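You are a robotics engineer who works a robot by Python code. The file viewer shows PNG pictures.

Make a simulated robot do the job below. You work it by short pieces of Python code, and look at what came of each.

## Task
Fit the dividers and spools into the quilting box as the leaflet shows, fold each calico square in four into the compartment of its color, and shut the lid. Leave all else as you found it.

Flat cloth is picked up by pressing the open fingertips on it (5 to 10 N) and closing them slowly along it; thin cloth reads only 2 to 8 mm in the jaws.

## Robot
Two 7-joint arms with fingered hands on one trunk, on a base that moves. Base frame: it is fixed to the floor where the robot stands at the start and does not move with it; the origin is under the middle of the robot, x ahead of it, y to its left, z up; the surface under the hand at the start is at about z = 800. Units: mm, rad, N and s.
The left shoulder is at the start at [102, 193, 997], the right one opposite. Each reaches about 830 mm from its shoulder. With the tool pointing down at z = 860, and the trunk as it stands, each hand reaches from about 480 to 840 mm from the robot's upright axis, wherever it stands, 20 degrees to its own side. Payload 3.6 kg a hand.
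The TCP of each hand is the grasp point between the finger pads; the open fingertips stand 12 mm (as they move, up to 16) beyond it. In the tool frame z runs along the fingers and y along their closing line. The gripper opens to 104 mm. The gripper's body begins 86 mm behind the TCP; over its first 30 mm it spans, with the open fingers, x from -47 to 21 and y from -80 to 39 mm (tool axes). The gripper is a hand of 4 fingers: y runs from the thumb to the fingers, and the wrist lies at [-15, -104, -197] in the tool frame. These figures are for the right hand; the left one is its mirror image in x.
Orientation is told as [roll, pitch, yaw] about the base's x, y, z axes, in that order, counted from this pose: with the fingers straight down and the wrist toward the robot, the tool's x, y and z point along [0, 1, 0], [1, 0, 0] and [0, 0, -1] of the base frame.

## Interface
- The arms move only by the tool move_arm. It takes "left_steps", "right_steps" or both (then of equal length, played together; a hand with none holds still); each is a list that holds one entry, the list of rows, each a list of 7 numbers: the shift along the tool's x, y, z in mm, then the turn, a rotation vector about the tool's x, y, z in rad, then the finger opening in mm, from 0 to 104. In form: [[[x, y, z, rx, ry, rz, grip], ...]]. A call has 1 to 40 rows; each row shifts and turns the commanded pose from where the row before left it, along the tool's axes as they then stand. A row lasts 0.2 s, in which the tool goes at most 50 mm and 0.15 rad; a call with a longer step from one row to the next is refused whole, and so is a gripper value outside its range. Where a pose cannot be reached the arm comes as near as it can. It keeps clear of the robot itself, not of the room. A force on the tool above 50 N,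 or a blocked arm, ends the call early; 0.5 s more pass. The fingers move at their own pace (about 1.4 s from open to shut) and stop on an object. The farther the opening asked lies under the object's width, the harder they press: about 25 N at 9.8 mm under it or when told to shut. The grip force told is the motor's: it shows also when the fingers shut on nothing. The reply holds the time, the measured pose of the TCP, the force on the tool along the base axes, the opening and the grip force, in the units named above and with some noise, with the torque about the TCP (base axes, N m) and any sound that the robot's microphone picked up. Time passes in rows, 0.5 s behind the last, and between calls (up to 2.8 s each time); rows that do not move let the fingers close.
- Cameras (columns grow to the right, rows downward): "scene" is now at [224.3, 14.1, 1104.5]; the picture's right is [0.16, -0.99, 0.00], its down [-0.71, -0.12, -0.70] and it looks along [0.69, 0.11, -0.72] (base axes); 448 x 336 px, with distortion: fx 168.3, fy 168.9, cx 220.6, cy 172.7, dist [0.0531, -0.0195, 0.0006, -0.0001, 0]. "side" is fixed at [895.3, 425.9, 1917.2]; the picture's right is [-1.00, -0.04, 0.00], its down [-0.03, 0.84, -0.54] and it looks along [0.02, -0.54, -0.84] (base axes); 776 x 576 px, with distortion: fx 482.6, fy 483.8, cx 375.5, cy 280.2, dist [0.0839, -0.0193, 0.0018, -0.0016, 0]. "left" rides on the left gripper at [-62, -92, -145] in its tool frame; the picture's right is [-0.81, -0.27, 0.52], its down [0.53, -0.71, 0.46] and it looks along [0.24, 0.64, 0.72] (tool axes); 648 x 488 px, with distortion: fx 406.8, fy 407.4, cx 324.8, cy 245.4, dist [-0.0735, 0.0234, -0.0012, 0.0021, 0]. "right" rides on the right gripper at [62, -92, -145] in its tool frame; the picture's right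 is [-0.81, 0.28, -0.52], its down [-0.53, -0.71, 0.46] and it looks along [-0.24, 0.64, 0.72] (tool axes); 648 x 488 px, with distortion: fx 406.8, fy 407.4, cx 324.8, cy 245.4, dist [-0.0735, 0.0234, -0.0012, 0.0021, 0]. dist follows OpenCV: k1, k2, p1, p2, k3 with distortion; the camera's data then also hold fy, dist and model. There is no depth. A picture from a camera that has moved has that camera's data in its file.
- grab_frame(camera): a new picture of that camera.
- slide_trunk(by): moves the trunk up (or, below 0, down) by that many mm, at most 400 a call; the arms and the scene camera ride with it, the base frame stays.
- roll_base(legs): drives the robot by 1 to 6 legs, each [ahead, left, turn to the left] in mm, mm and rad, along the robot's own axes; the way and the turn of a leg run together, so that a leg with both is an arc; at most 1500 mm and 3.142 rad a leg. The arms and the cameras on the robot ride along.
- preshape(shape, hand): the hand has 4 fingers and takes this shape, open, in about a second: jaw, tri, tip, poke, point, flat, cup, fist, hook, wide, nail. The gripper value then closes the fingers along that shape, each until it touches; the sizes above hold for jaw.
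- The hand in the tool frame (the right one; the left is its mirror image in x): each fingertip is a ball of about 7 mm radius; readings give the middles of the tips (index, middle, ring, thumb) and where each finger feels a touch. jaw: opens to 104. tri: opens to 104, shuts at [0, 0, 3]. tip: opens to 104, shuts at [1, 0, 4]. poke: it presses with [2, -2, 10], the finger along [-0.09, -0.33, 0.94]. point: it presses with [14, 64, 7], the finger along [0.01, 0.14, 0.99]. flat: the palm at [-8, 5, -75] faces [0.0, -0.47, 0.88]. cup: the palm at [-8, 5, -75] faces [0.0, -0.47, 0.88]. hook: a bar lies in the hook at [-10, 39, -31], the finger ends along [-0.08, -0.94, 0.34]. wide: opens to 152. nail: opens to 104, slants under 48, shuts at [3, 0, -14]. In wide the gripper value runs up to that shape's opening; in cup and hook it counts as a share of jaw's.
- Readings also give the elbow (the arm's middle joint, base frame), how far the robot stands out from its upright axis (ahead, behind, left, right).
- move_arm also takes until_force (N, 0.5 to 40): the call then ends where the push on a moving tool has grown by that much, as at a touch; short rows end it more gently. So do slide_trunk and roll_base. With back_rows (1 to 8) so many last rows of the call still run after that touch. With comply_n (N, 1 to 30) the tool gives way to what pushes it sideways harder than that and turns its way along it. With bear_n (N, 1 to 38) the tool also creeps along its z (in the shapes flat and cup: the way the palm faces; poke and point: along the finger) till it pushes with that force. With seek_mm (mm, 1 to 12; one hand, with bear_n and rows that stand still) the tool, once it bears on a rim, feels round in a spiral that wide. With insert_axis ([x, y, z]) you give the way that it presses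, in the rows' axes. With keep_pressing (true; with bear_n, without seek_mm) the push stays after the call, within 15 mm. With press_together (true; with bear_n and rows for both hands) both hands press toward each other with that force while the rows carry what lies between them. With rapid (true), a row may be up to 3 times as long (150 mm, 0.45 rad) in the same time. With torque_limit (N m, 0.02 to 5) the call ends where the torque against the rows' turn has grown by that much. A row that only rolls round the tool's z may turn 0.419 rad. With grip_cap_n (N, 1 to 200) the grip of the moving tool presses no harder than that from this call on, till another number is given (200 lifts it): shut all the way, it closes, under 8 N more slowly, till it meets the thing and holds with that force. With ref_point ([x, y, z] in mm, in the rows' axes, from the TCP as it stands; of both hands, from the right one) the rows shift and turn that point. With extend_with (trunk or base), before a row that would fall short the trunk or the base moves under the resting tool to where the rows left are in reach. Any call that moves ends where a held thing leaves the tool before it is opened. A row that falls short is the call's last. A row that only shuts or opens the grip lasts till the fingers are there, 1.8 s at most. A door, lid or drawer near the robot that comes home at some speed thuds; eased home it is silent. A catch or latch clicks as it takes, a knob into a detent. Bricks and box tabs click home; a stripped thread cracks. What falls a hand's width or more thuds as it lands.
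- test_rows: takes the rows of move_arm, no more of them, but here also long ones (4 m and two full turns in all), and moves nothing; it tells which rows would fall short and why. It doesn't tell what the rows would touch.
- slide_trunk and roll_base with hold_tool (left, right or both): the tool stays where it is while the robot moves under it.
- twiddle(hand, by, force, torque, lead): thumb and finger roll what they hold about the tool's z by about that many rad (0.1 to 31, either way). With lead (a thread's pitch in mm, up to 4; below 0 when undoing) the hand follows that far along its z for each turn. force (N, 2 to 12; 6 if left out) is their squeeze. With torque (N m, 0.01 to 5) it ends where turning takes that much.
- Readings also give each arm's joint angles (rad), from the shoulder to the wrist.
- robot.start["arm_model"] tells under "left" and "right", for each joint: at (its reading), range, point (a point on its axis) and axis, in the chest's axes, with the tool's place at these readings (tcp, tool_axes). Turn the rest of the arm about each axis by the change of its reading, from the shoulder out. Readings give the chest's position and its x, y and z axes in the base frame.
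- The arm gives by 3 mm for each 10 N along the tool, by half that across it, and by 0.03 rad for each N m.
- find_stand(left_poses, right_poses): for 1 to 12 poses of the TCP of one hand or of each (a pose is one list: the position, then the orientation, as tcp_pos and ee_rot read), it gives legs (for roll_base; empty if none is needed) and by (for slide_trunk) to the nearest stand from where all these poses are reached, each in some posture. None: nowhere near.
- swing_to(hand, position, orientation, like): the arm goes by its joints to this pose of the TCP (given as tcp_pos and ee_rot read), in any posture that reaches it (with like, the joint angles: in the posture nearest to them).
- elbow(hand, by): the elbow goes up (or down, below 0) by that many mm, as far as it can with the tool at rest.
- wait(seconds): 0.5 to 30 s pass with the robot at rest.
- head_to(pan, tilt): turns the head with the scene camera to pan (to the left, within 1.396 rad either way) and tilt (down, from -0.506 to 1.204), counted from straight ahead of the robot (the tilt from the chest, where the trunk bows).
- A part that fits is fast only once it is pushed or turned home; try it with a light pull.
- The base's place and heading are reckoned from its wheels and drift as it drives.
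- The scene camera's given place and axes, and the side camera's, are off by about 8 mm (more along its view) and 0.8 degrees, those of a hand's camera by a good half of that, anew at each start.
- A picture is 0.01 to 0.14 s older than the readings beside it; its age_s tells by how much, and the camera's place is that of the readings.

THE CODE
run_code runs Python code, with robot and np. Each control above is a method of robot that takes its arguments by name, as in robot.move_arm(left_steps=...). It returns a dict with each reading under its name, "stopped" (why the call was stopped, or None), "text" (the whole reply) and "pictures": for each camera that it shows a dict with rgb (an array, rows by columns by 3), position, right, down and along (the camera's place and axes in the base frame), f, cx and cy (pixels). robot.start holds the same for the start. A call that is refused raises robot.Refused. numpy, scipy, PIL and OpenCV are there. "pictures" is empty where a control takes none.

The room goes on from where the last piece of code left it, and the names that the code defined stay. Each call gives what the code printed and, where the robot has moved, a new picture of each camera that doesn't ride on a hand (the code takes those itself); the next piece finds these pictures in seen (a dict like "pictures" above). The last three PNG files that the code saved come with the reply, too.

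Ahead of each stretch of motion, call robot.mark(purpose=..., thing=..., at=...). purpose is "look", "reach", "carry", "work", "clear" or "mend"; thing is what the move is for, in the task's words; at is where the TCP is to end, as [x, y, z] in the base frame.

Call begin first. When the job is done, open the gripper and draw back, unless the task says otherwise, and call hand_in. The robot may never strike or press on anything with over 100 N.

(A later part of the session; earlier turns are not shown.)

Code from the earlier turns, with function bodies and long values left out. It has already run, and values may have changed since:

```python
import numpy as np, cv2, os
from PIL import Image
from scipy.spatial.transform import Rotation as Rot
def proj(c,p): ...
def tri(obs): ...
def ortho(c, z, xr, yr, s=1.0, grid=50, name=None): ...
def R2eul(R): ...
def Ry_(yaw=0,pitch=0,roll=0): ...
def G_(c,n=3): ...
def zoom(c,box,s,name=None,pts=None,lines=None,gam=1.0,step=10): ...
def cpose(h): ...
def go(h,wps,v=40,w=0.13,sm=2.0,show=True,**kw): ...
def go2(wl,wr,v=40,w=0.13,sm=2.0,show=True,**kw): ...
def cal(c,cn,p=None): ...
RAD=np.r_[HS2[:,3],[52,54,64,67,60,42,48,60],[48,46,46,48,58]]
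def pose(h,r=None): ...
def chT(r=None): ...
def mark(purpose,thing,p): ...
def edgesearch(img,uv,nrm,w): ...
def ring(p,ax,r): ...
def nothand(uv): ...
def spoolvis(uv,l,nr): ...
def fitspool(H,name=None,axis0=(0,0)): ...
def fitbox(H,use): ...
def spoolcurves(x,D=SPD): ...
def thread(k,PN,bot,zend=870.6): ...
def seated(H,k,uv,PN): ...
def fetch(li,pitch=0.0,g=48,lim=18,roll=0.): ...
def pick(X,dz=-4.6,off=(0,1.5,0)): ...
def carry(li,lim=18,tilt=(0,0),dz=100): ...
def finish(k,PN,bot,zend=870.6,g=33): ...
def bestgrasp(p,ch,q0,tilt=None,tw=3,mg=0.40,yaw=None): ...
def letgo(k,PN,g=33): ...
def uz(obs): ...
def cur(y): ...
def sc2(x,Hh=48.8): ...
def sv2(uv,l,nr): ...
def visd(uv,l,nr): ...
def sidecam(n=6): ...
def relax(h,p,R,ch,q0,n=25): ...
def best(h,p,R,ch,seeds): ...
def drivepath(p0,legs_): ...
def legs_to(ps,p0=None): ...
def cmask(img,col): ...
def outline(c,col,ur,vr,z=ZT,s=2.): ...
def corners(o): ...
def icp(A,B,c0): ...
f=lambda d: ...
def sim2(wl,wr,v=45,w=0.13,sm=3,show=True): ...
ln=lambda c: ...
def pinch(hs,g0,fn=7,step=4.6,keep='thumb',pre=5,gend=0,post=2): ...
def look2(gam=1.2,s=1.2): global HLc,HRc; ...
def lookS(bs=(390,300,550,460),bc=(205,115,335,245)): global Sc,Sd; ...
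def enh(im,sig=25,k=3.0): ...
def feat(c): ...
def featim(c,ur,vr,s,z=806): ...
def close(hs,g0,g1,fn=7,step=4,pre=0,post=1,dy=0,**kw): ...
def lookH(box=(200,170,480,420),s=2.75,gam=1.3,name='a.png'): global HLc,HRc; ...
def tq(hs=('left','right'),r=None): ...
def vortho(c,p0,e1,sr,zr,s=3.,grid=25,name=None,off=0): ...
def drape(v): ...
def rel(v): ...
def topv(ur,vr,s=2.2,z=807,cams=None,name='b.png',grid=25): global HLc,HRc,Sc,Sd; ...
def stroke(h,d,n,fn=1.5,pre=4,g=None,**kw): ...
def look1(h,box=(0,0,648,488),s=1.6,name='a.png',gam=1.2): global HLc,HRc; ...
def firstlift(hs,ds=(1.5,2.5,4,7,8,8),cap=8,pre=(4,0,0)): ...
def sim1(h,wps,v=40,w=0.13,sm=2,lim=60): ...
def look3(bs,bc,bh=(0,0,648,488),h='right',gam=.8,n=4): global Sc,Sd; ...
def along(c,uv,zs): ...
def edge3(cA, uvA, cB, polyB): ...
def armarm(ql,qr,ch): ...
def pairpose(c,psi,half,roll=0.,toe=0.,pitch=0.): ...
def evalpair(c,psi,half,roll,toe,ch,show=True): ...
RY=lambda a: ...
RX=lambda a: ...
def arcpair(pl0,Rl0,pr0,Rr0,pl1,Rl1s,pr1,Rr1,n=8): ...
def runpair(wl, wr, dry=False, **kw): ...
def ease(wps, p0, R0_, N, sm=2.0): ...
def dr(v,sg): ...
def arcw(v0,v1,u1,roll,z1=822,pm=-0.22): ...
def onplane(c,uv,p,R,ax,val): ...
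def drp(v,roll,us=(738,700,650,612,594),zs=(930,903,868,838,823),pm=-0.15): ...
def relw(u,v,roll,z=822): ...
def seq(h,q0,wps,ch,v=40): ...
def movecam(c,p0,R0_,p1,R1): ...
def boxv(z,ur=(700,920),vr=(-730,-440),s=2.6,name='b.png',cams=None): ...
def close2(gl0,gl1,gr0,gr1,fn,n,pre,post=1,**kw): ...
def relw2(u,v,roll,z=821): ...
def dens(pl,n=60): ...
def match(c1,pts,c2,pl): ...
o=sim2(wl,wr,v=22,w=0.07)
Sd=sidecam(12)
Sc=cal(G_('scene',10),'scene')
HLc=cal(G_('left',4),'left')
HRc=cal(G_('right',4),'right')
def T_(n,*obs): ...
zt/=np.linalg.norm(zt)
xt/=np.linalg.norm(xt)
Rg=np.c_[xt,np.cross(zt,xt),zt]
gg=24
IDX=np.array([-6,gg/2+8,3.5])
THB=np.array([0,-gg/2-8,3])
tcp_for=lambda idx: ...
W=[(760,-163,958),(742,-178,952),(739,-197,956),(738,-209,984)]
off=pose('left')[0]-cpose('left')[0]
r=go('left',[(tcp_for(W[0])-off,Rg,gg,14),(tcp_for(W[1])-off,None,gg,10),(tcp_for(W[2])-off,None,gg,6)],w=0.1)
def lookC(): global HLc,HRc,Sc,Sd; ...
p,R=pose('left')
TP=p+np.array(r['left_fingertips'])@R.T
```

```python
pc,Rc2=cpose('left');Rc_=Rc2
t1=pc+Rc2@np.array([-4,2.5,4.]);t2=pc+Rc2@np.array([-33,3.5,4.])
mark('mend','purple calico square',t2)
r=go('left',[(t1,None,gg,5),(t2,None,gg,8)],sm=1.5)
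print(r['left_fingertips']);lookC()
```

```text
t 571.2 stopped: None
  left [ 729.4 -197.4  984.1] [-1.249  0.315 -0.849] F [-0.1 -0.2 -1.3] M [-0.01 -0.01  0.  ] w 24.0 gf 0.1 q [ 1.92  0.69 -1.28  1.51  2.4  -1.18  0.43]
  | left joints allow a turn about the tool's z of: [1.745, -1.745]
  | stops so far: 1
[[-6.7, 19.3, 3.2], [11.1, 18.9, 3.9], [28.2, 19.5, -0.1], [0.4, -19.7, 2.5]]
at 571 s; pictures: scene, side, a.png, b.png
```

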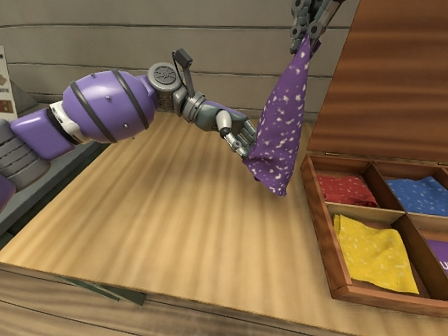

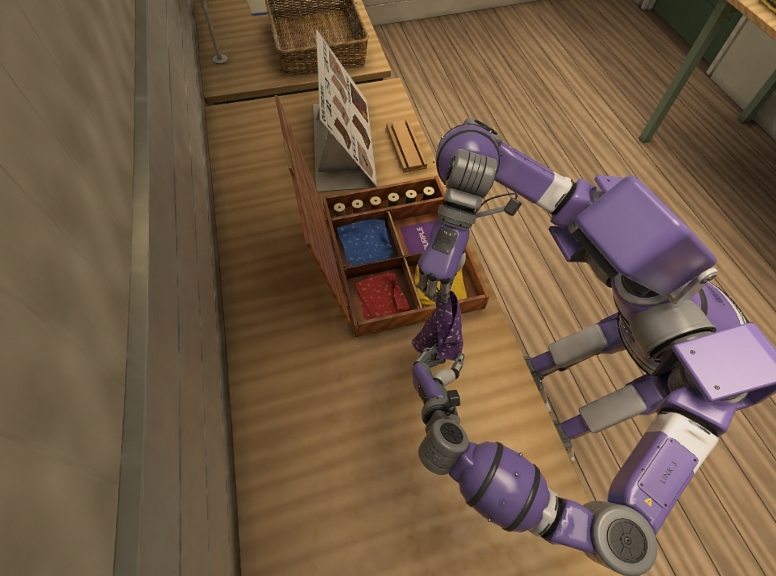

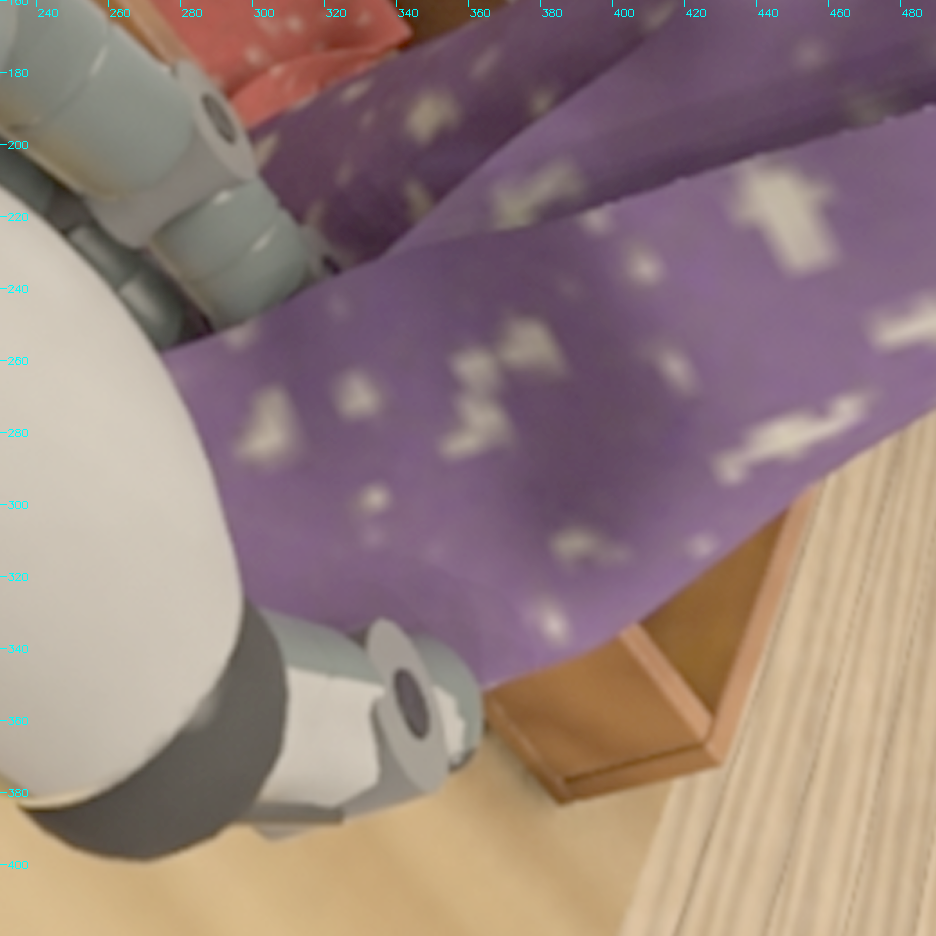

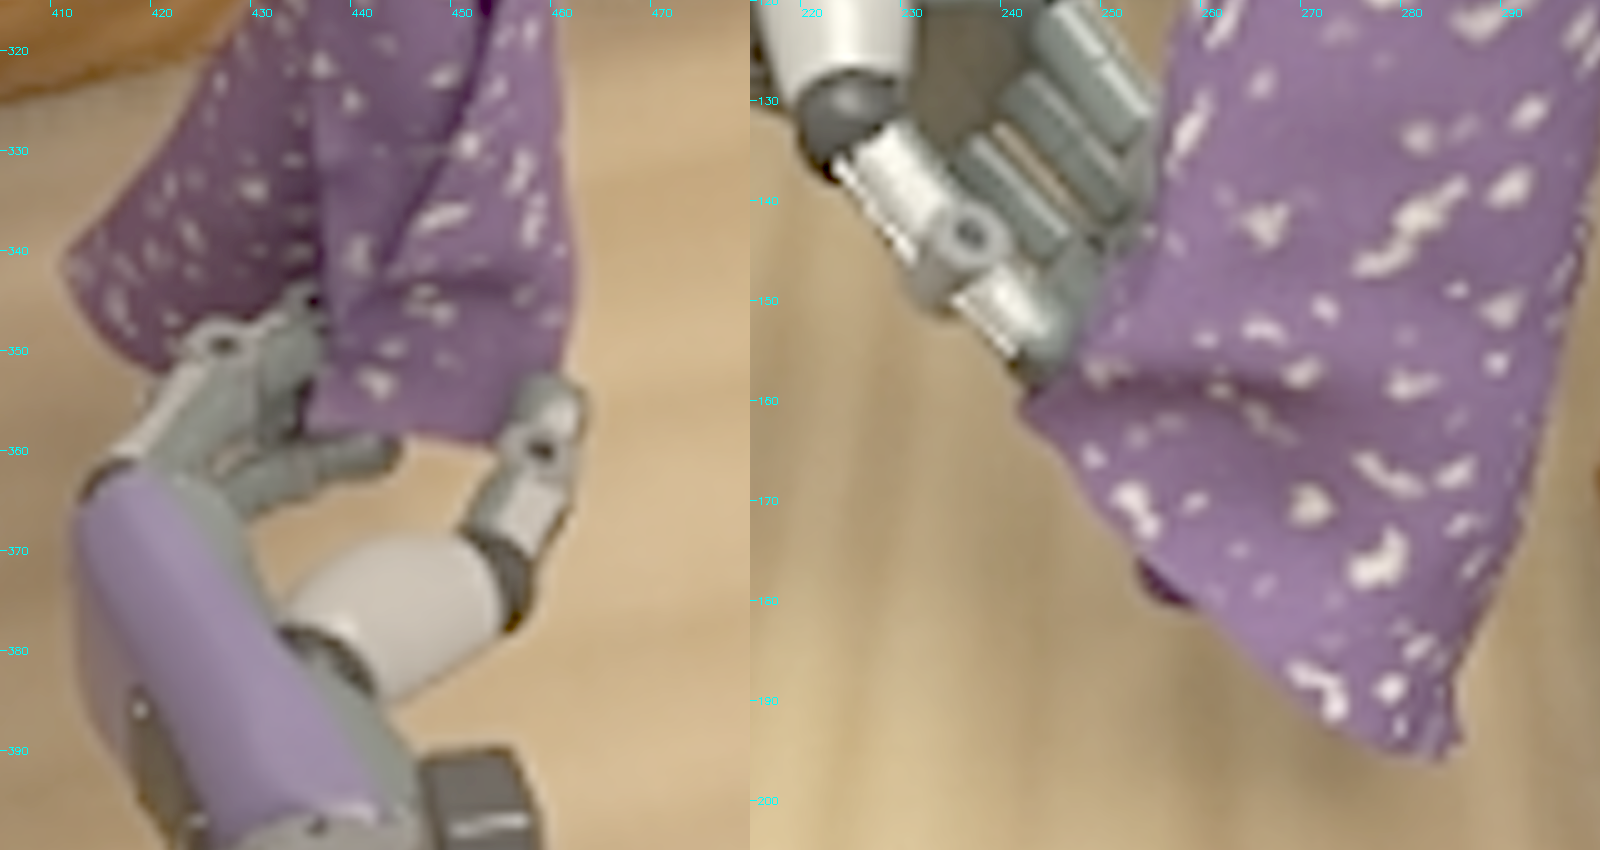

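```python
p,R=pose('left')
for a_,b_ in [((304,279),(443,353)),((329,270),(444,350)),((334,298),(449,351))]:
    T_(str(a_),(HLc,a_),(Sd,b_))
pc,Rc2=cpose('left');t1=pc+Rc2@np.array([0,4,-4.])
r=go('left',[(t1,None,8,2),(t1+[0.01,0,0],None,0,0.005)],sm=1,grip_cap_n=9)
print(r['left_fingertips']);lookC()
```

```text
(304, 279) [ 741. -207.  980.] [1.4 1.4] d grip 176 tool [ 1. 16. -2.] Sc [[254. 151.]] Sd [[442. 353.]]
(329, 270) [ 740. -207.  994.] [0.8 0.8] d grip 162 tool [-13.  10.  -6.] Sc [[255. 145.]] Sd [[444. 350.]]
(334, 298) [ 729. -205.  988.] [0.5 0.5] d grip 169 tool [-7.  4.  4.] Sc [[254. 151.]] Sd [[449. 351.]]
t 573.5 stopped: None
  left [ 732.5 -197.2  985.2] [-1.249  0.315 -0.849] F [-0.2 -0.2 -0.3] M [0.03 0.05 0.01] w 7.9 gf 9.3 q [ 1.92  0.67 -1.28  1.48  2.4  -1.19  0.42]
  | left joints allow a turn about the tool's z of: [1.571, -1.745]
  | stops so far: 1
[[-5.4, 8.1, 4.4], [10.6, 9.6, 3.1], [27.7, 6.9, -0.1], [-0.9, -5.6, 1.3]]
at 574 s; pictures: scene, side, a.png, b.png
```

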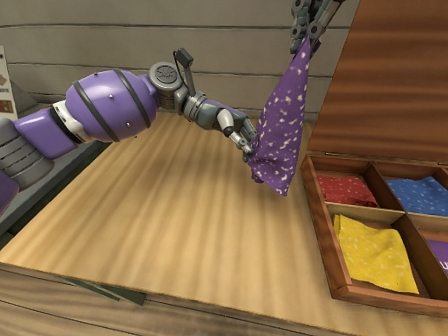

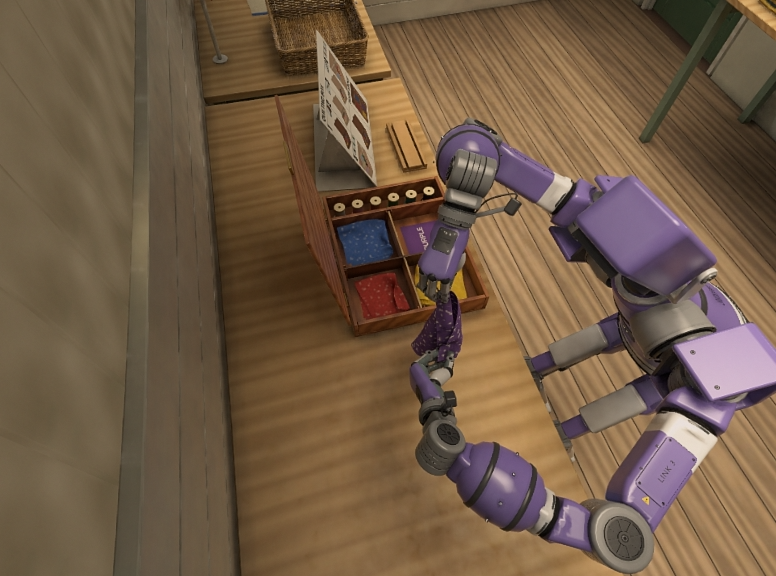

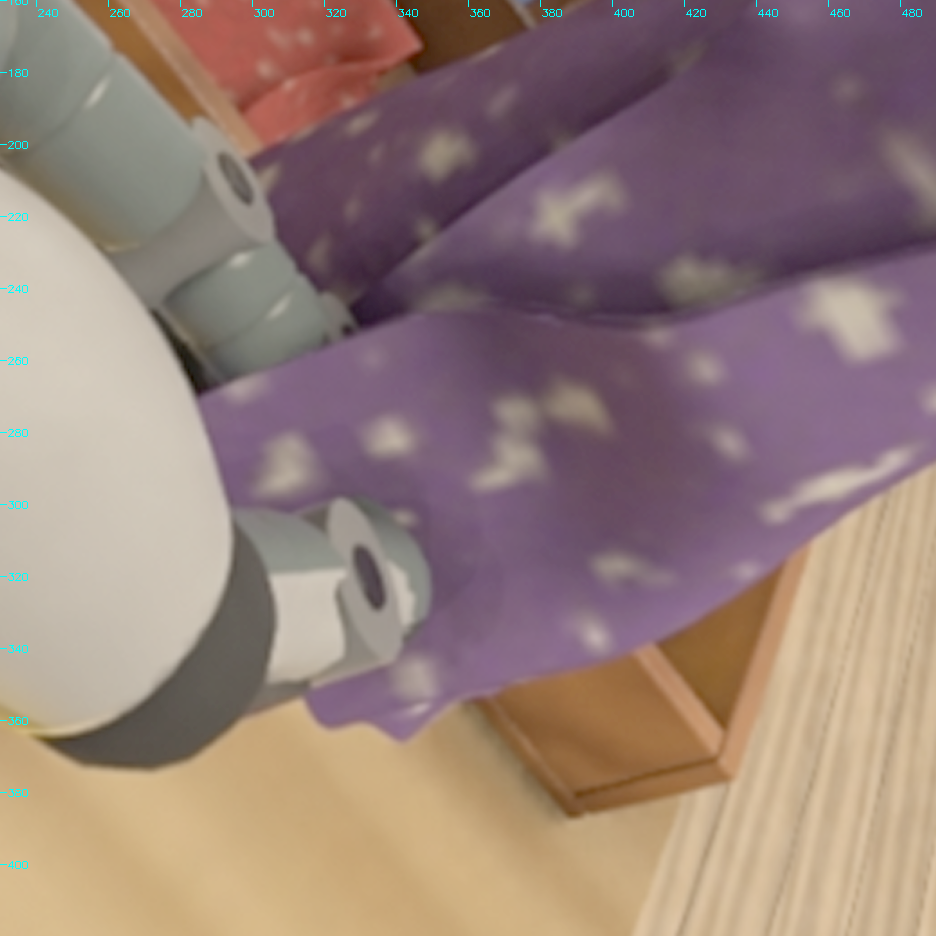

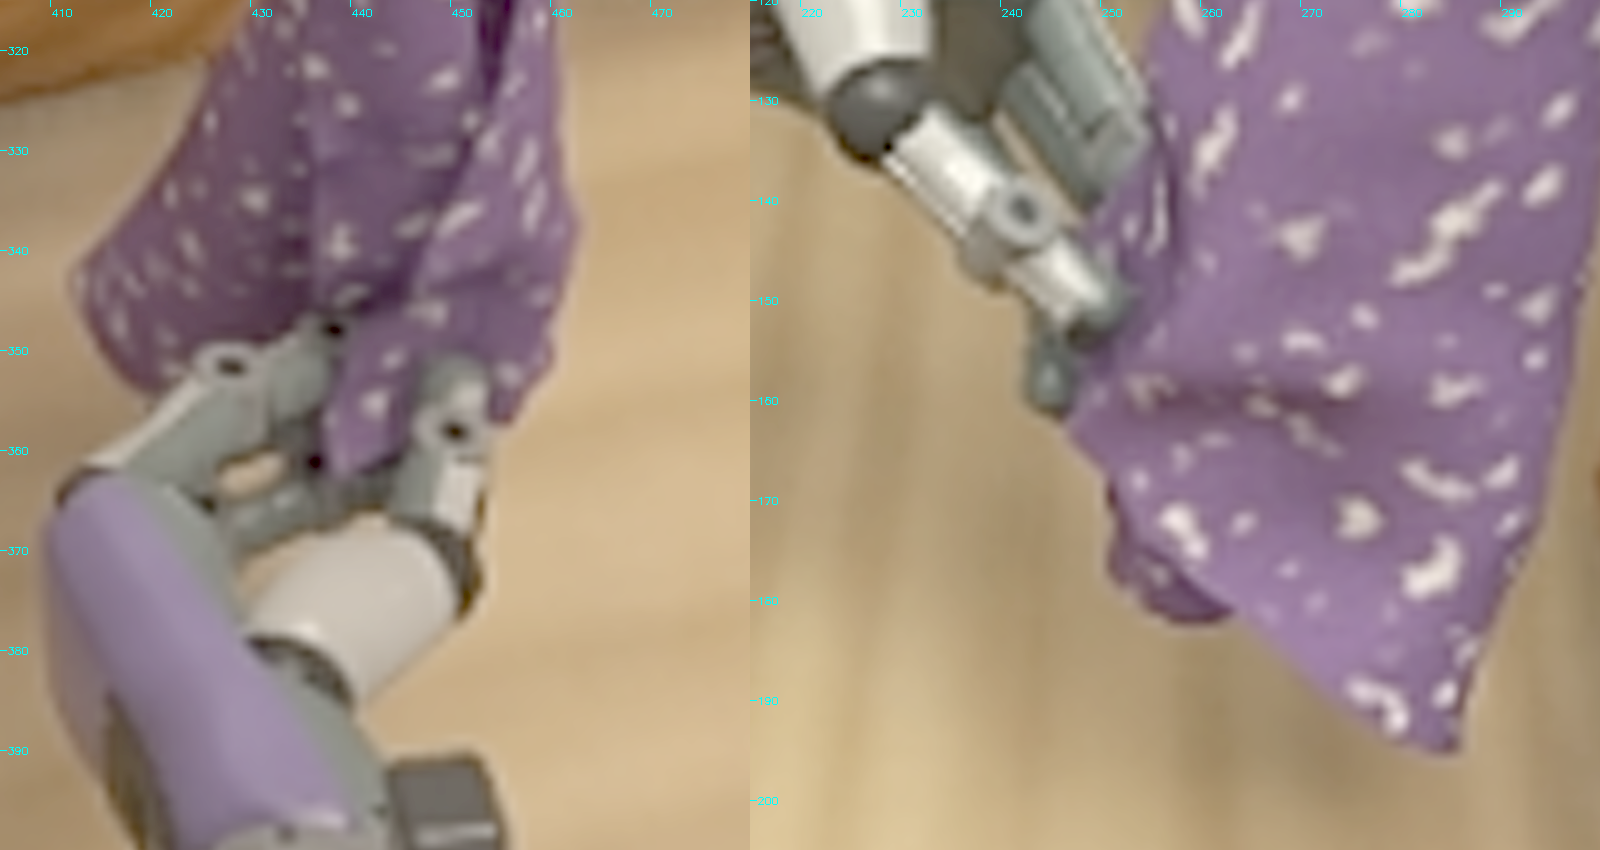

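```python
pl0,Rl0=cpose('left');pr0,Rr0=cpose('right')
wl,wr=arcpair(pl0,Rl0,pr0,Rr0,np.array([735,-96,1068.]),[Ry_(-0.35,0.1,-0.7),Ry_(0,0,-0.17)],np.array([737,-296,1068.]),Ry_(0,0,0.17))
tl,tr=ease(wl,pl0,Rl0,16),ease(wr,pr0,Rr0,16)
o=runpair(tl,tr,dry=True)
print([round(np.linalg.norm(a[0]-b[0])) for a,b in zip(tl,tr)],[round(a[0][2]) for a in tr],[round(a[0][2]) for a in tl]);print(o['left'].round(2))
```

```text
left 16 {'marg': 0.37} err 0.0 [ 2.59  0.87 -1.44  2.13  1.48 -1.48  1.35] max step 9.3 0.099
right 16 {'marg': 0.28} err 0.0 [ 2.53  0.87 -1.37  2.13 -1.69  1.53 -1.79] max step 10.8 0.058
Traceback (most recent call last):
  File "code267", line 4, in <module>
    o=runpair(tl,tr,dry=True)
  File "code155", line 18, in runpair
    print('arm-arm',armarm(o['left'],o['right'],ch),[l for l in robot.test_rows(left_steps=[rows['left'][:40]],right_steps=[rows['right'][:40]])['text'].split('\n') if 'fingertips' not in l])
                    ~~~~~~^^^^^^^^^^^^^^^^^^^^^^^^^
  File "code142", line 4, in armarm
    dd=np.linalg.norm(A[:,IDX,None]-B[:,None,IDX],axis=3)-RAD[IDX][None,:,None]-RAD[IDX][None,None,:]
                      ~^^^^^^^^^^^^
IndexError: arrays used as indices must be of integer (or boolean) type
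at 574 s; pictures: none, as the robot has not moved
```

```python
IDX=[i for i in range(len(RAD)) if i not in (9,10)]
import types
mine={'A','W','TP','off','gg','THB','P3','P4','ch','n','a','b','c','d','g','R','p','z','Rc_','Rc2','zt','xt','Rg','pg','t1','t2','o','Q','e','mc','qr','ql','pl','Rl','ext','dens','match','T_','tips','res','P','bs'}
def gl(code):
    import dis
    s={i.argval for i in dis.get_instructions(code) if i.opname=='LOAD_GLOBAL'}
    for k in code.co_consts:
        if isinstance(k,types.CodeType): s|=gl(k)
    return s
for nme,f in list(globals().items()):
    if isinstance(f,types.FunctionType) and f.__globals__ is globals():
        u_=gl(f.__code__)&mine
        if u_: print(nme,u_)
o=runpair(tl,tr,dry=True)
print([round(np.linalg.norm(a[0]-b[0])) for a,b in zip(tl,tr)],[round(a[0][2]) for a in tr],[round(a[0][2]) for a in tl])
```

```text
simcam {'P'}
f {'A', 'T_'}
T_ {'g', 'R', 'p'}
match {'dens'}
tcp_for {'Rg'}
left 16 {'marg': 0.37} err 0.0 [ 2.59  0.87 -1.44  2.13  1.48 -1.48  1.35] max step 9.3 0.099
right 16 {'marg': 0.28} err 0.0 [ 2.53  0.87 -1.37  2.13 -1.69  1.53 -1.79] max step 10.8 0.058
arm-arm (71, 7, 7) ['every row is in reach']
[173, 172, 170, 170, 170, 170, 171, 172, 175, 177, 181, 185, 190, 194, 198, 200] [1150, 1149, 1148, 1146, 1142, 1139, 1134, 1129, 1123, 1116, 1108, 1100, 1090, 1079, 1071, 1068] [986, 991, 997, 1002, 1008, 1014, 1020, 1026, 1032, 1038, 1044, 1050, 1056, 1062, 1066, 1068]
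at 577 s; pictures: scene, side
```

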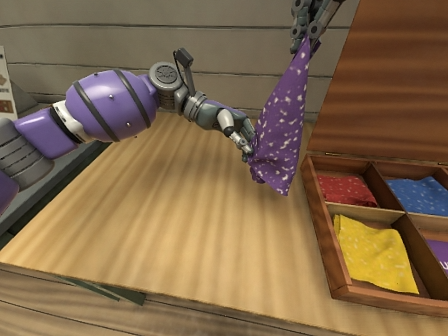

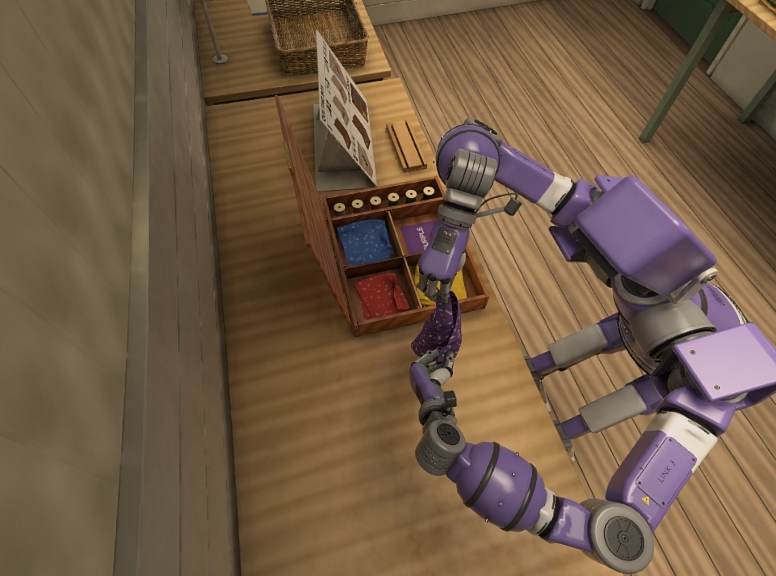

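```python
wl,wr=arcpair(pl0,Rl0,pr0,Rr0,np.array([735,-98,1068.]),[Ry_(-0.35,0.1,-0.7),Ry_(0,0,-0.17)],np.array([737,-294,1068.]),Ry_(0,0,0.17))
tl,tr=ease(wl,pl0,Rl0,15),ease(wr,pr0,Rr0,15)
mark('work','purple calico square',(736,-196,1068))
r=runpair(tl,tr)
look2(gam=.8)
lookS((380,280,560,460),(170,60,350,240))
```

```text
left 15 {'marg': 0.37} err 0.0 [ 2.59  0.86 -1.44  2.13  1.48 -1.48  1.35] max step 9.9 0.106
right 15 {'marg': 0.28} err 0.0 [ 2.54  0.86 -1.37  2.13 -1.69  1.53 -1.79] max step 11.2 0.062
arm-arm (67, 7, 7) ['every row is in reach']
t 581.0 stopped: None
  left [ 736.8  -98.8 1068.6] [-0.171  0.003  0.006] F [-0.6 -0.4  0.6] M [ 0.05 -0.    0.02] w 2.1 gf 9.3 q [ 2.65  0.86 -1.51  2.12  1.49 -1.45  1.36]
  right [ 737.3 -293.3 1067.9] [ 0.169 -0.002  0.003] F [ 0.1 -0.3 -0.3] M [-0.01  0.01  0.02] w 0.0 gf 9.1 q [ 2.58  0.86 -1.42  2.13 -1.68  1.5  -1.78]
  | left joints allow a turn about the tool's z of: [3.665, -2.269]
  | right joints allow a turn about the tool's z of: [5.236, -0.873]
  | stops so far: 1
at 583 s; pictures: scene, side, a.png, b.png
```

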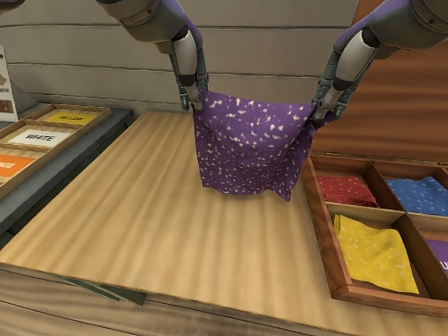

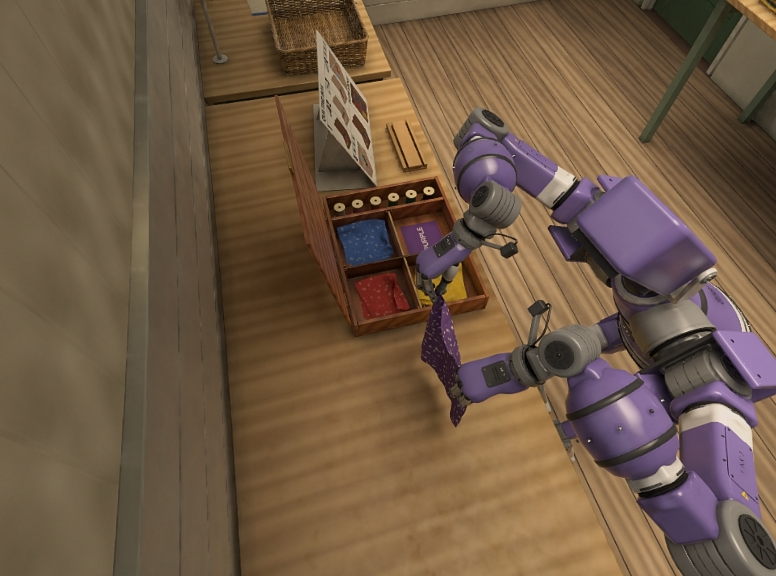

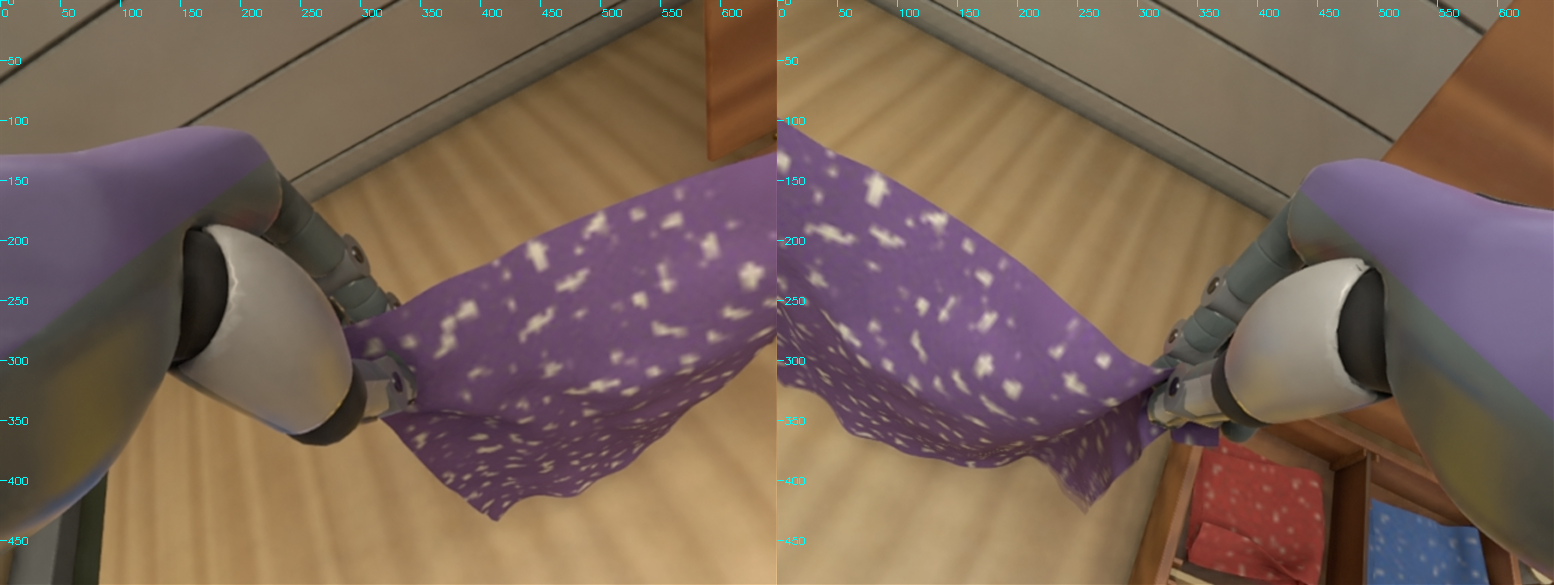

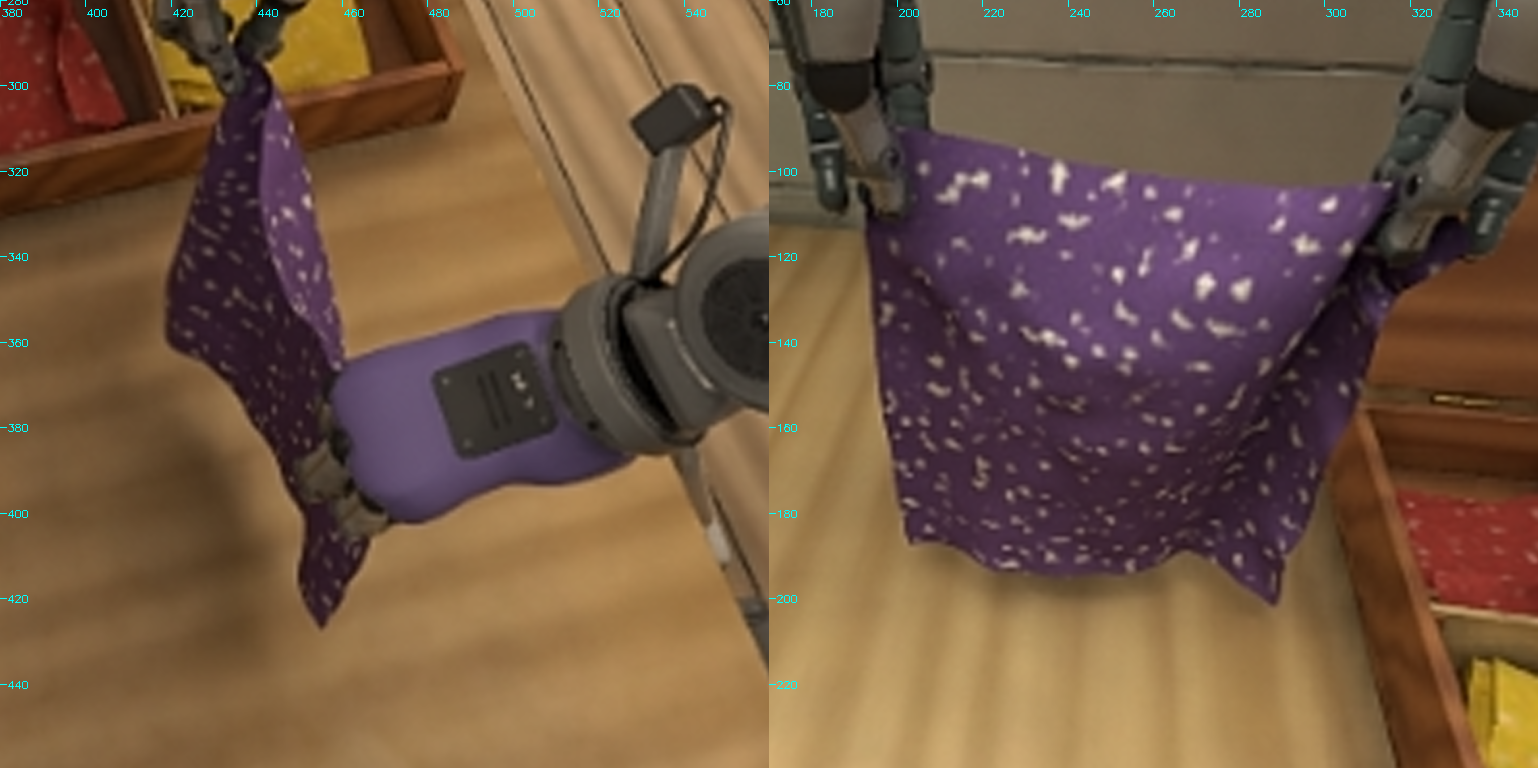

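```python
Sd=sidecam(8);Sc=cal(G_('scene',10),'scene');HLc=cal(G_('left',4),'left');HRc=cal(G_('right',4),'right')
a=zoom(HLc,(290,320,530,460),3.2,step=20,gam=.6);b=zoom(HRc,(130,320,370,460),3.2,step=20,gam=.6);Image.fromarray(np.concatenate([a,b],1)).save('a.png')
zoom(Sc,(180,75,345,215),6,'b.png',gam=.65)
print('BL',tri([(HLc,(414,433)),(Sc,(203,188))]),'BR',tri([(HRc,(258,427)),(Sc,(289,202))]))
print('top L-scene');match(Sc,[(210,91),(225,95),(240,99),(255,101)],HLc,[(330,255),(370,232),(410,218),(450,197),(520,172),(580,148),(647,127)])
print('top R-scene');match(Sc,[(225,95),(240,99),(255,101),(270,103),(285,104),(300,104),(312,103)],HRc,[(0,100),(40,127),(100,150),(170,195),(220,235),(265,280),(300,302),(328,308)])
```

```text
BL (array([732.226, -88.811, 847.679]), array([0.5, 0.5])) BR (array([ 750.432, -321.364,  810.926]), array([0.4, 0.4]))
top L-scene
(210, 91) -> [340. 249.] [ 750. -118. 1088.] [0.4 0.4] scene [[210.2  91. ]] side [[459. 373.]]
(225, 95) -> [392. 224.] [ 756. -142. 1081.] [0.4 0.4] scene [[224.8  95.1]] side [[451. 363.]]
(240, 99) -> [450. 197.] [ 760. -169. 1074.] [0.3 0.3] scene [[240.2  98.9]] side [[444. 352.]]
(255, 101) -> [510. 176.] [ 756. -195. 1074.] [0.1 0.1] scene [[255.1 101. ]] side [[442. 340.]]
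top R-scene
(225, 95) -> [ 28. 119.] [ 748. -144. 1084.] [0.4 0.4] scene [[225.2  95.2]] side [[455. 361.]]
(240, 99) -> [101. 150.] [ 758. -169. 1075.] [0.4 0.4] scene [[240.2  99.2]] side [[445. 352.]]
(255, 101) -> [151. 183.] [ 755. -195. 1074.] [0.3 0.3] scene [[255.1 101.1]] side [[442. 340.]]
(270, 103) -> [194. 214.] [ 750. -219. 1075.] [0.6 0.6] scene [[269.7 102.8]] side [[441. 328.]]
(285, 104) -> [234. 249.] [ 741. -241. 1078.] [0.6 0.6] scene [[284.7 103.8]] side [[442. 316.]]
(300, 104) -> [273. 285.] [ 731. -261. 1083.] [0.1 0.1] scene [[299.9 104. ]] side [[444. 305.]]
(312, 103) -> [308. 304.] [ 728. -277. 1086.] [0.3 0.3] scene [[311.8 103. ]] side [[443. 298.]]
at 586 s; pictures: a.png, b.png
```

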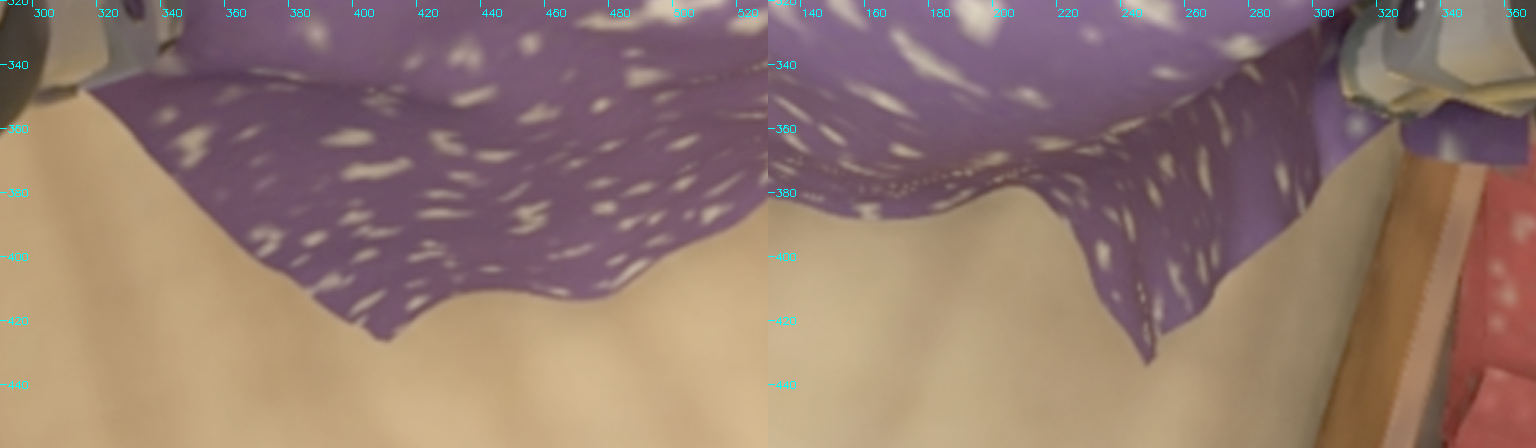

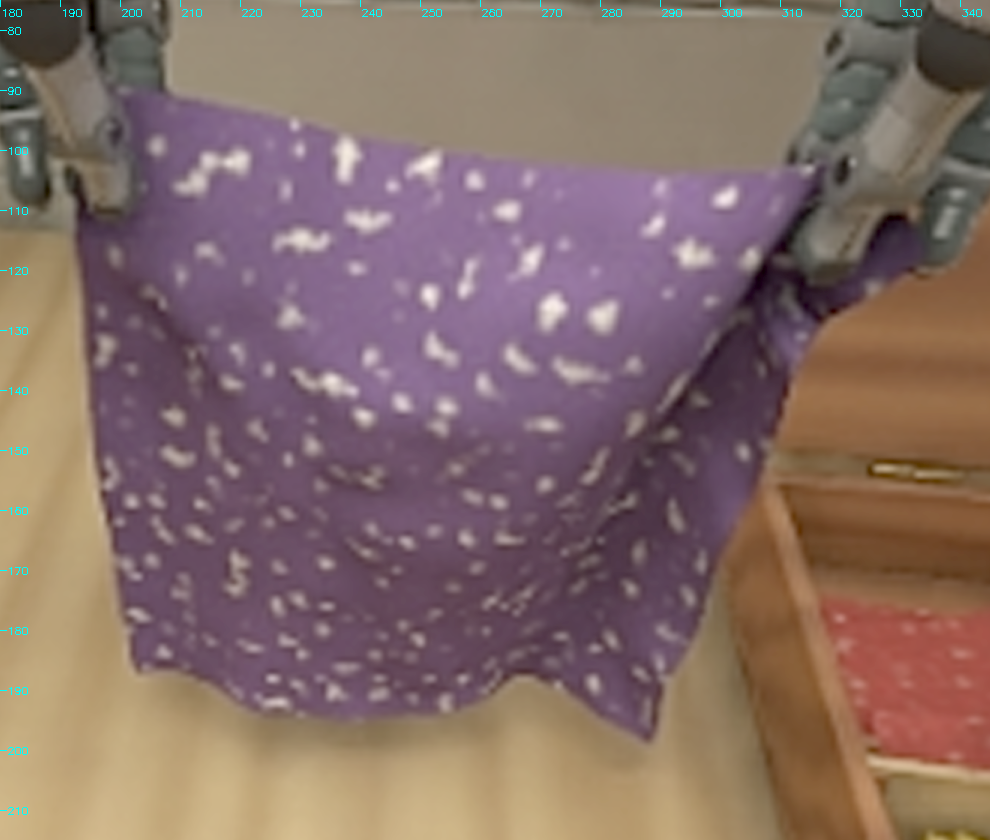

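```python
print('BR',tri([(HRc,(249,433)),(Sc,(288.5,199))]))
def drape_w(v0,v1,roll,u0=716):
    return [((u0+6,(v0+v1)/2,1045),None,0,16),((u0+4,v1,1024),Ry_(0,0,roll),0,16),((u0+45,v1,996),None,0,20),((u0+100,v1,958),None,0,20),((u0+158,v1,918),None,0,18)]
for vc in (-196,-180):
    wl=drape_w(-98,vc+103,-0.15);wr=drape_w(-294,vc-103,0.15)
    o=sim2(wl,wr,sm=2)
    for uu in (815,):
        Q,e,mc=seq('right',o['right'][-1],[((745,vc-103,822),Ry_(0,-0.2,0.15)),((720,vc-103,870),Ry_(0,-0.1,0.15)),((uu,vc,900),Ry_(-1.58)),((uu,vc,812),Ry_(-1.58)),((uu,vc,965),Ry_(-1.58)),((668,-500,965),Ry_(-1.5)),((668,-659,849),Ry_(-1.5))],chT());print(Q[-1].round(2),e,mc)
```

```text
BR (array([ 734.528, -309.985,  843.695]), array([0.1, 0.1]))
left 15 rows {'self': (44, 2, 7), 'marg': 0.27} err 0.0 [ 2.27  0.72 -1.64  1.74  1.14 -1.13  1.18]
right 15 rows {'lid': (28, 14, 1), 'self': (44, 2, 7), 'marg': 0.26} err 0.0 [ 2.25  0.73 -1.62  1.75 -2.01  1.15 -1.96]
arm-arm 68 ['every row is in reach', 'left fingertips at the last pose, as now bent (base frame): [[864.0, 132.0, 915.0], [858.0, 149.0, 914.0], [850.0, 165.0, 914.0], [851.0, 136.0, 917.0]]', 'right fingertips at the last pose, as now bent (base frame): [[914.0, -52.0, 915.0], [916.0, -68.0, 912.0], [919.0, -85.0, 914.0], [906.0, -59.0, 915.0]]']
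[ 2.58  1.49 -2.15  2.11 -2.17  1.77 -1.03] 0 {'lid': (36, 0, 1), 'self': (26, 24, 18), 'marg': 0.04}
left 15 rows {'self': (47, 2, 7), 'marg': 0.26} err 0.0 [ 2.27  0.76 -1.64  1.74  1.15 -1.12  1.15]
right 15 rows {'lid': (42, 14, 1), 'self': (40, 3, 11), 'marg': 0.27} err 0.0 [ 2.26  0.69 -1.62  1.74 -2.02  1.16 -1.92]
arm-arm 68 ['every row is in reach', 'left fingertips at the last pose, as now bent (base frame): [[860.0, 148.0, 915.0], [854.0, 165.0, 915.0], [846.0, 180.0, 914.0], [847.0, 152.0, 917.0]]', 'right fingertips at the last pose, as now bent (base frame): [[910.0, -36.0, 915.0], [911.0, -52.0, 912.0], [914.0, -69.0, 914.0], [901.0, -44.0, 915.0]]']
[ 2.58  1.49 -2.15  2.11 -2.17  1.77 -1.03] 0 {'self': (19, 23, 18), 'marg': 0.04}
at 586 s; pictures: scene, side
```

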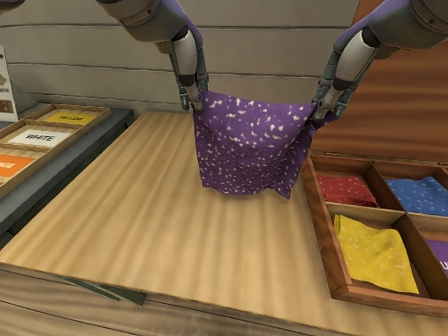

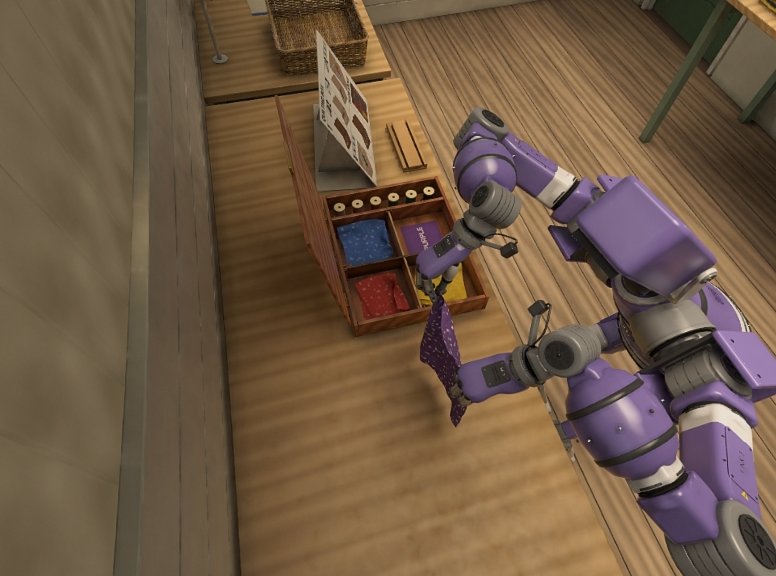

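```python
vc=-192
wl=drape_w(-98,vc+102,-0.15,u0=718);wr=drape_w(-294,vc-103,0.15,u0=720)
mark('work','purple calico square',(877,vc,918))
r=go2(wl,wr,sm=2)
def lookP():
    global Sd,Sc,HLc,HRc
    Sd=sidecam(5);Sc=cal(G_('scene',8),'scene');HLc=cal(G_('left',2),'left');HRc=cal(G_('right',2),'right')
    Image.fromarray(np.concatenate([ortho(c,806,(660,940),(-360,-30),2.3,25) for c in (Sd,Sc)],1)).save('b.png')
    Image.fromarray(np.concatenate([zoom(HLc,(0,0,648,488),1.2,step=50,gam=.8),zoom(HRc,(0,0,648,488),1.2,step=50,gam=.8)],1)).save('a.png')
lookP()
```

```text
t 590.0 stopped: None
  left [876.5 -90.6 918.2] [-0.151 -0.001 -0.   ] F [-0.2 -0.4 -0.9] M [ 0.01 -0.   -0.02] w 2.1 gf 9.1 q [ 2.31  0.71 -1.69  1.72  1.16 -1.1   1.18]
  right [ 880.  -293.7  919.4] [0.152 0.001 0.003] F [ 0.3 -0.7  0.6] M [-0.   -0.01 -0.01] w 0.0 gf 8.8 q [ 2.25  0.71 -1.6   1.72 -2.01  1.15 -1.97]
  | left joints allow a turn about the tool's z of: [1.92, -2.094]
  | right joints allow a turn about the tool's z of: [2.094, -0.698]
  | stops so far: 1
at 591 s; pictures: scene, side, b.png, a.png
```

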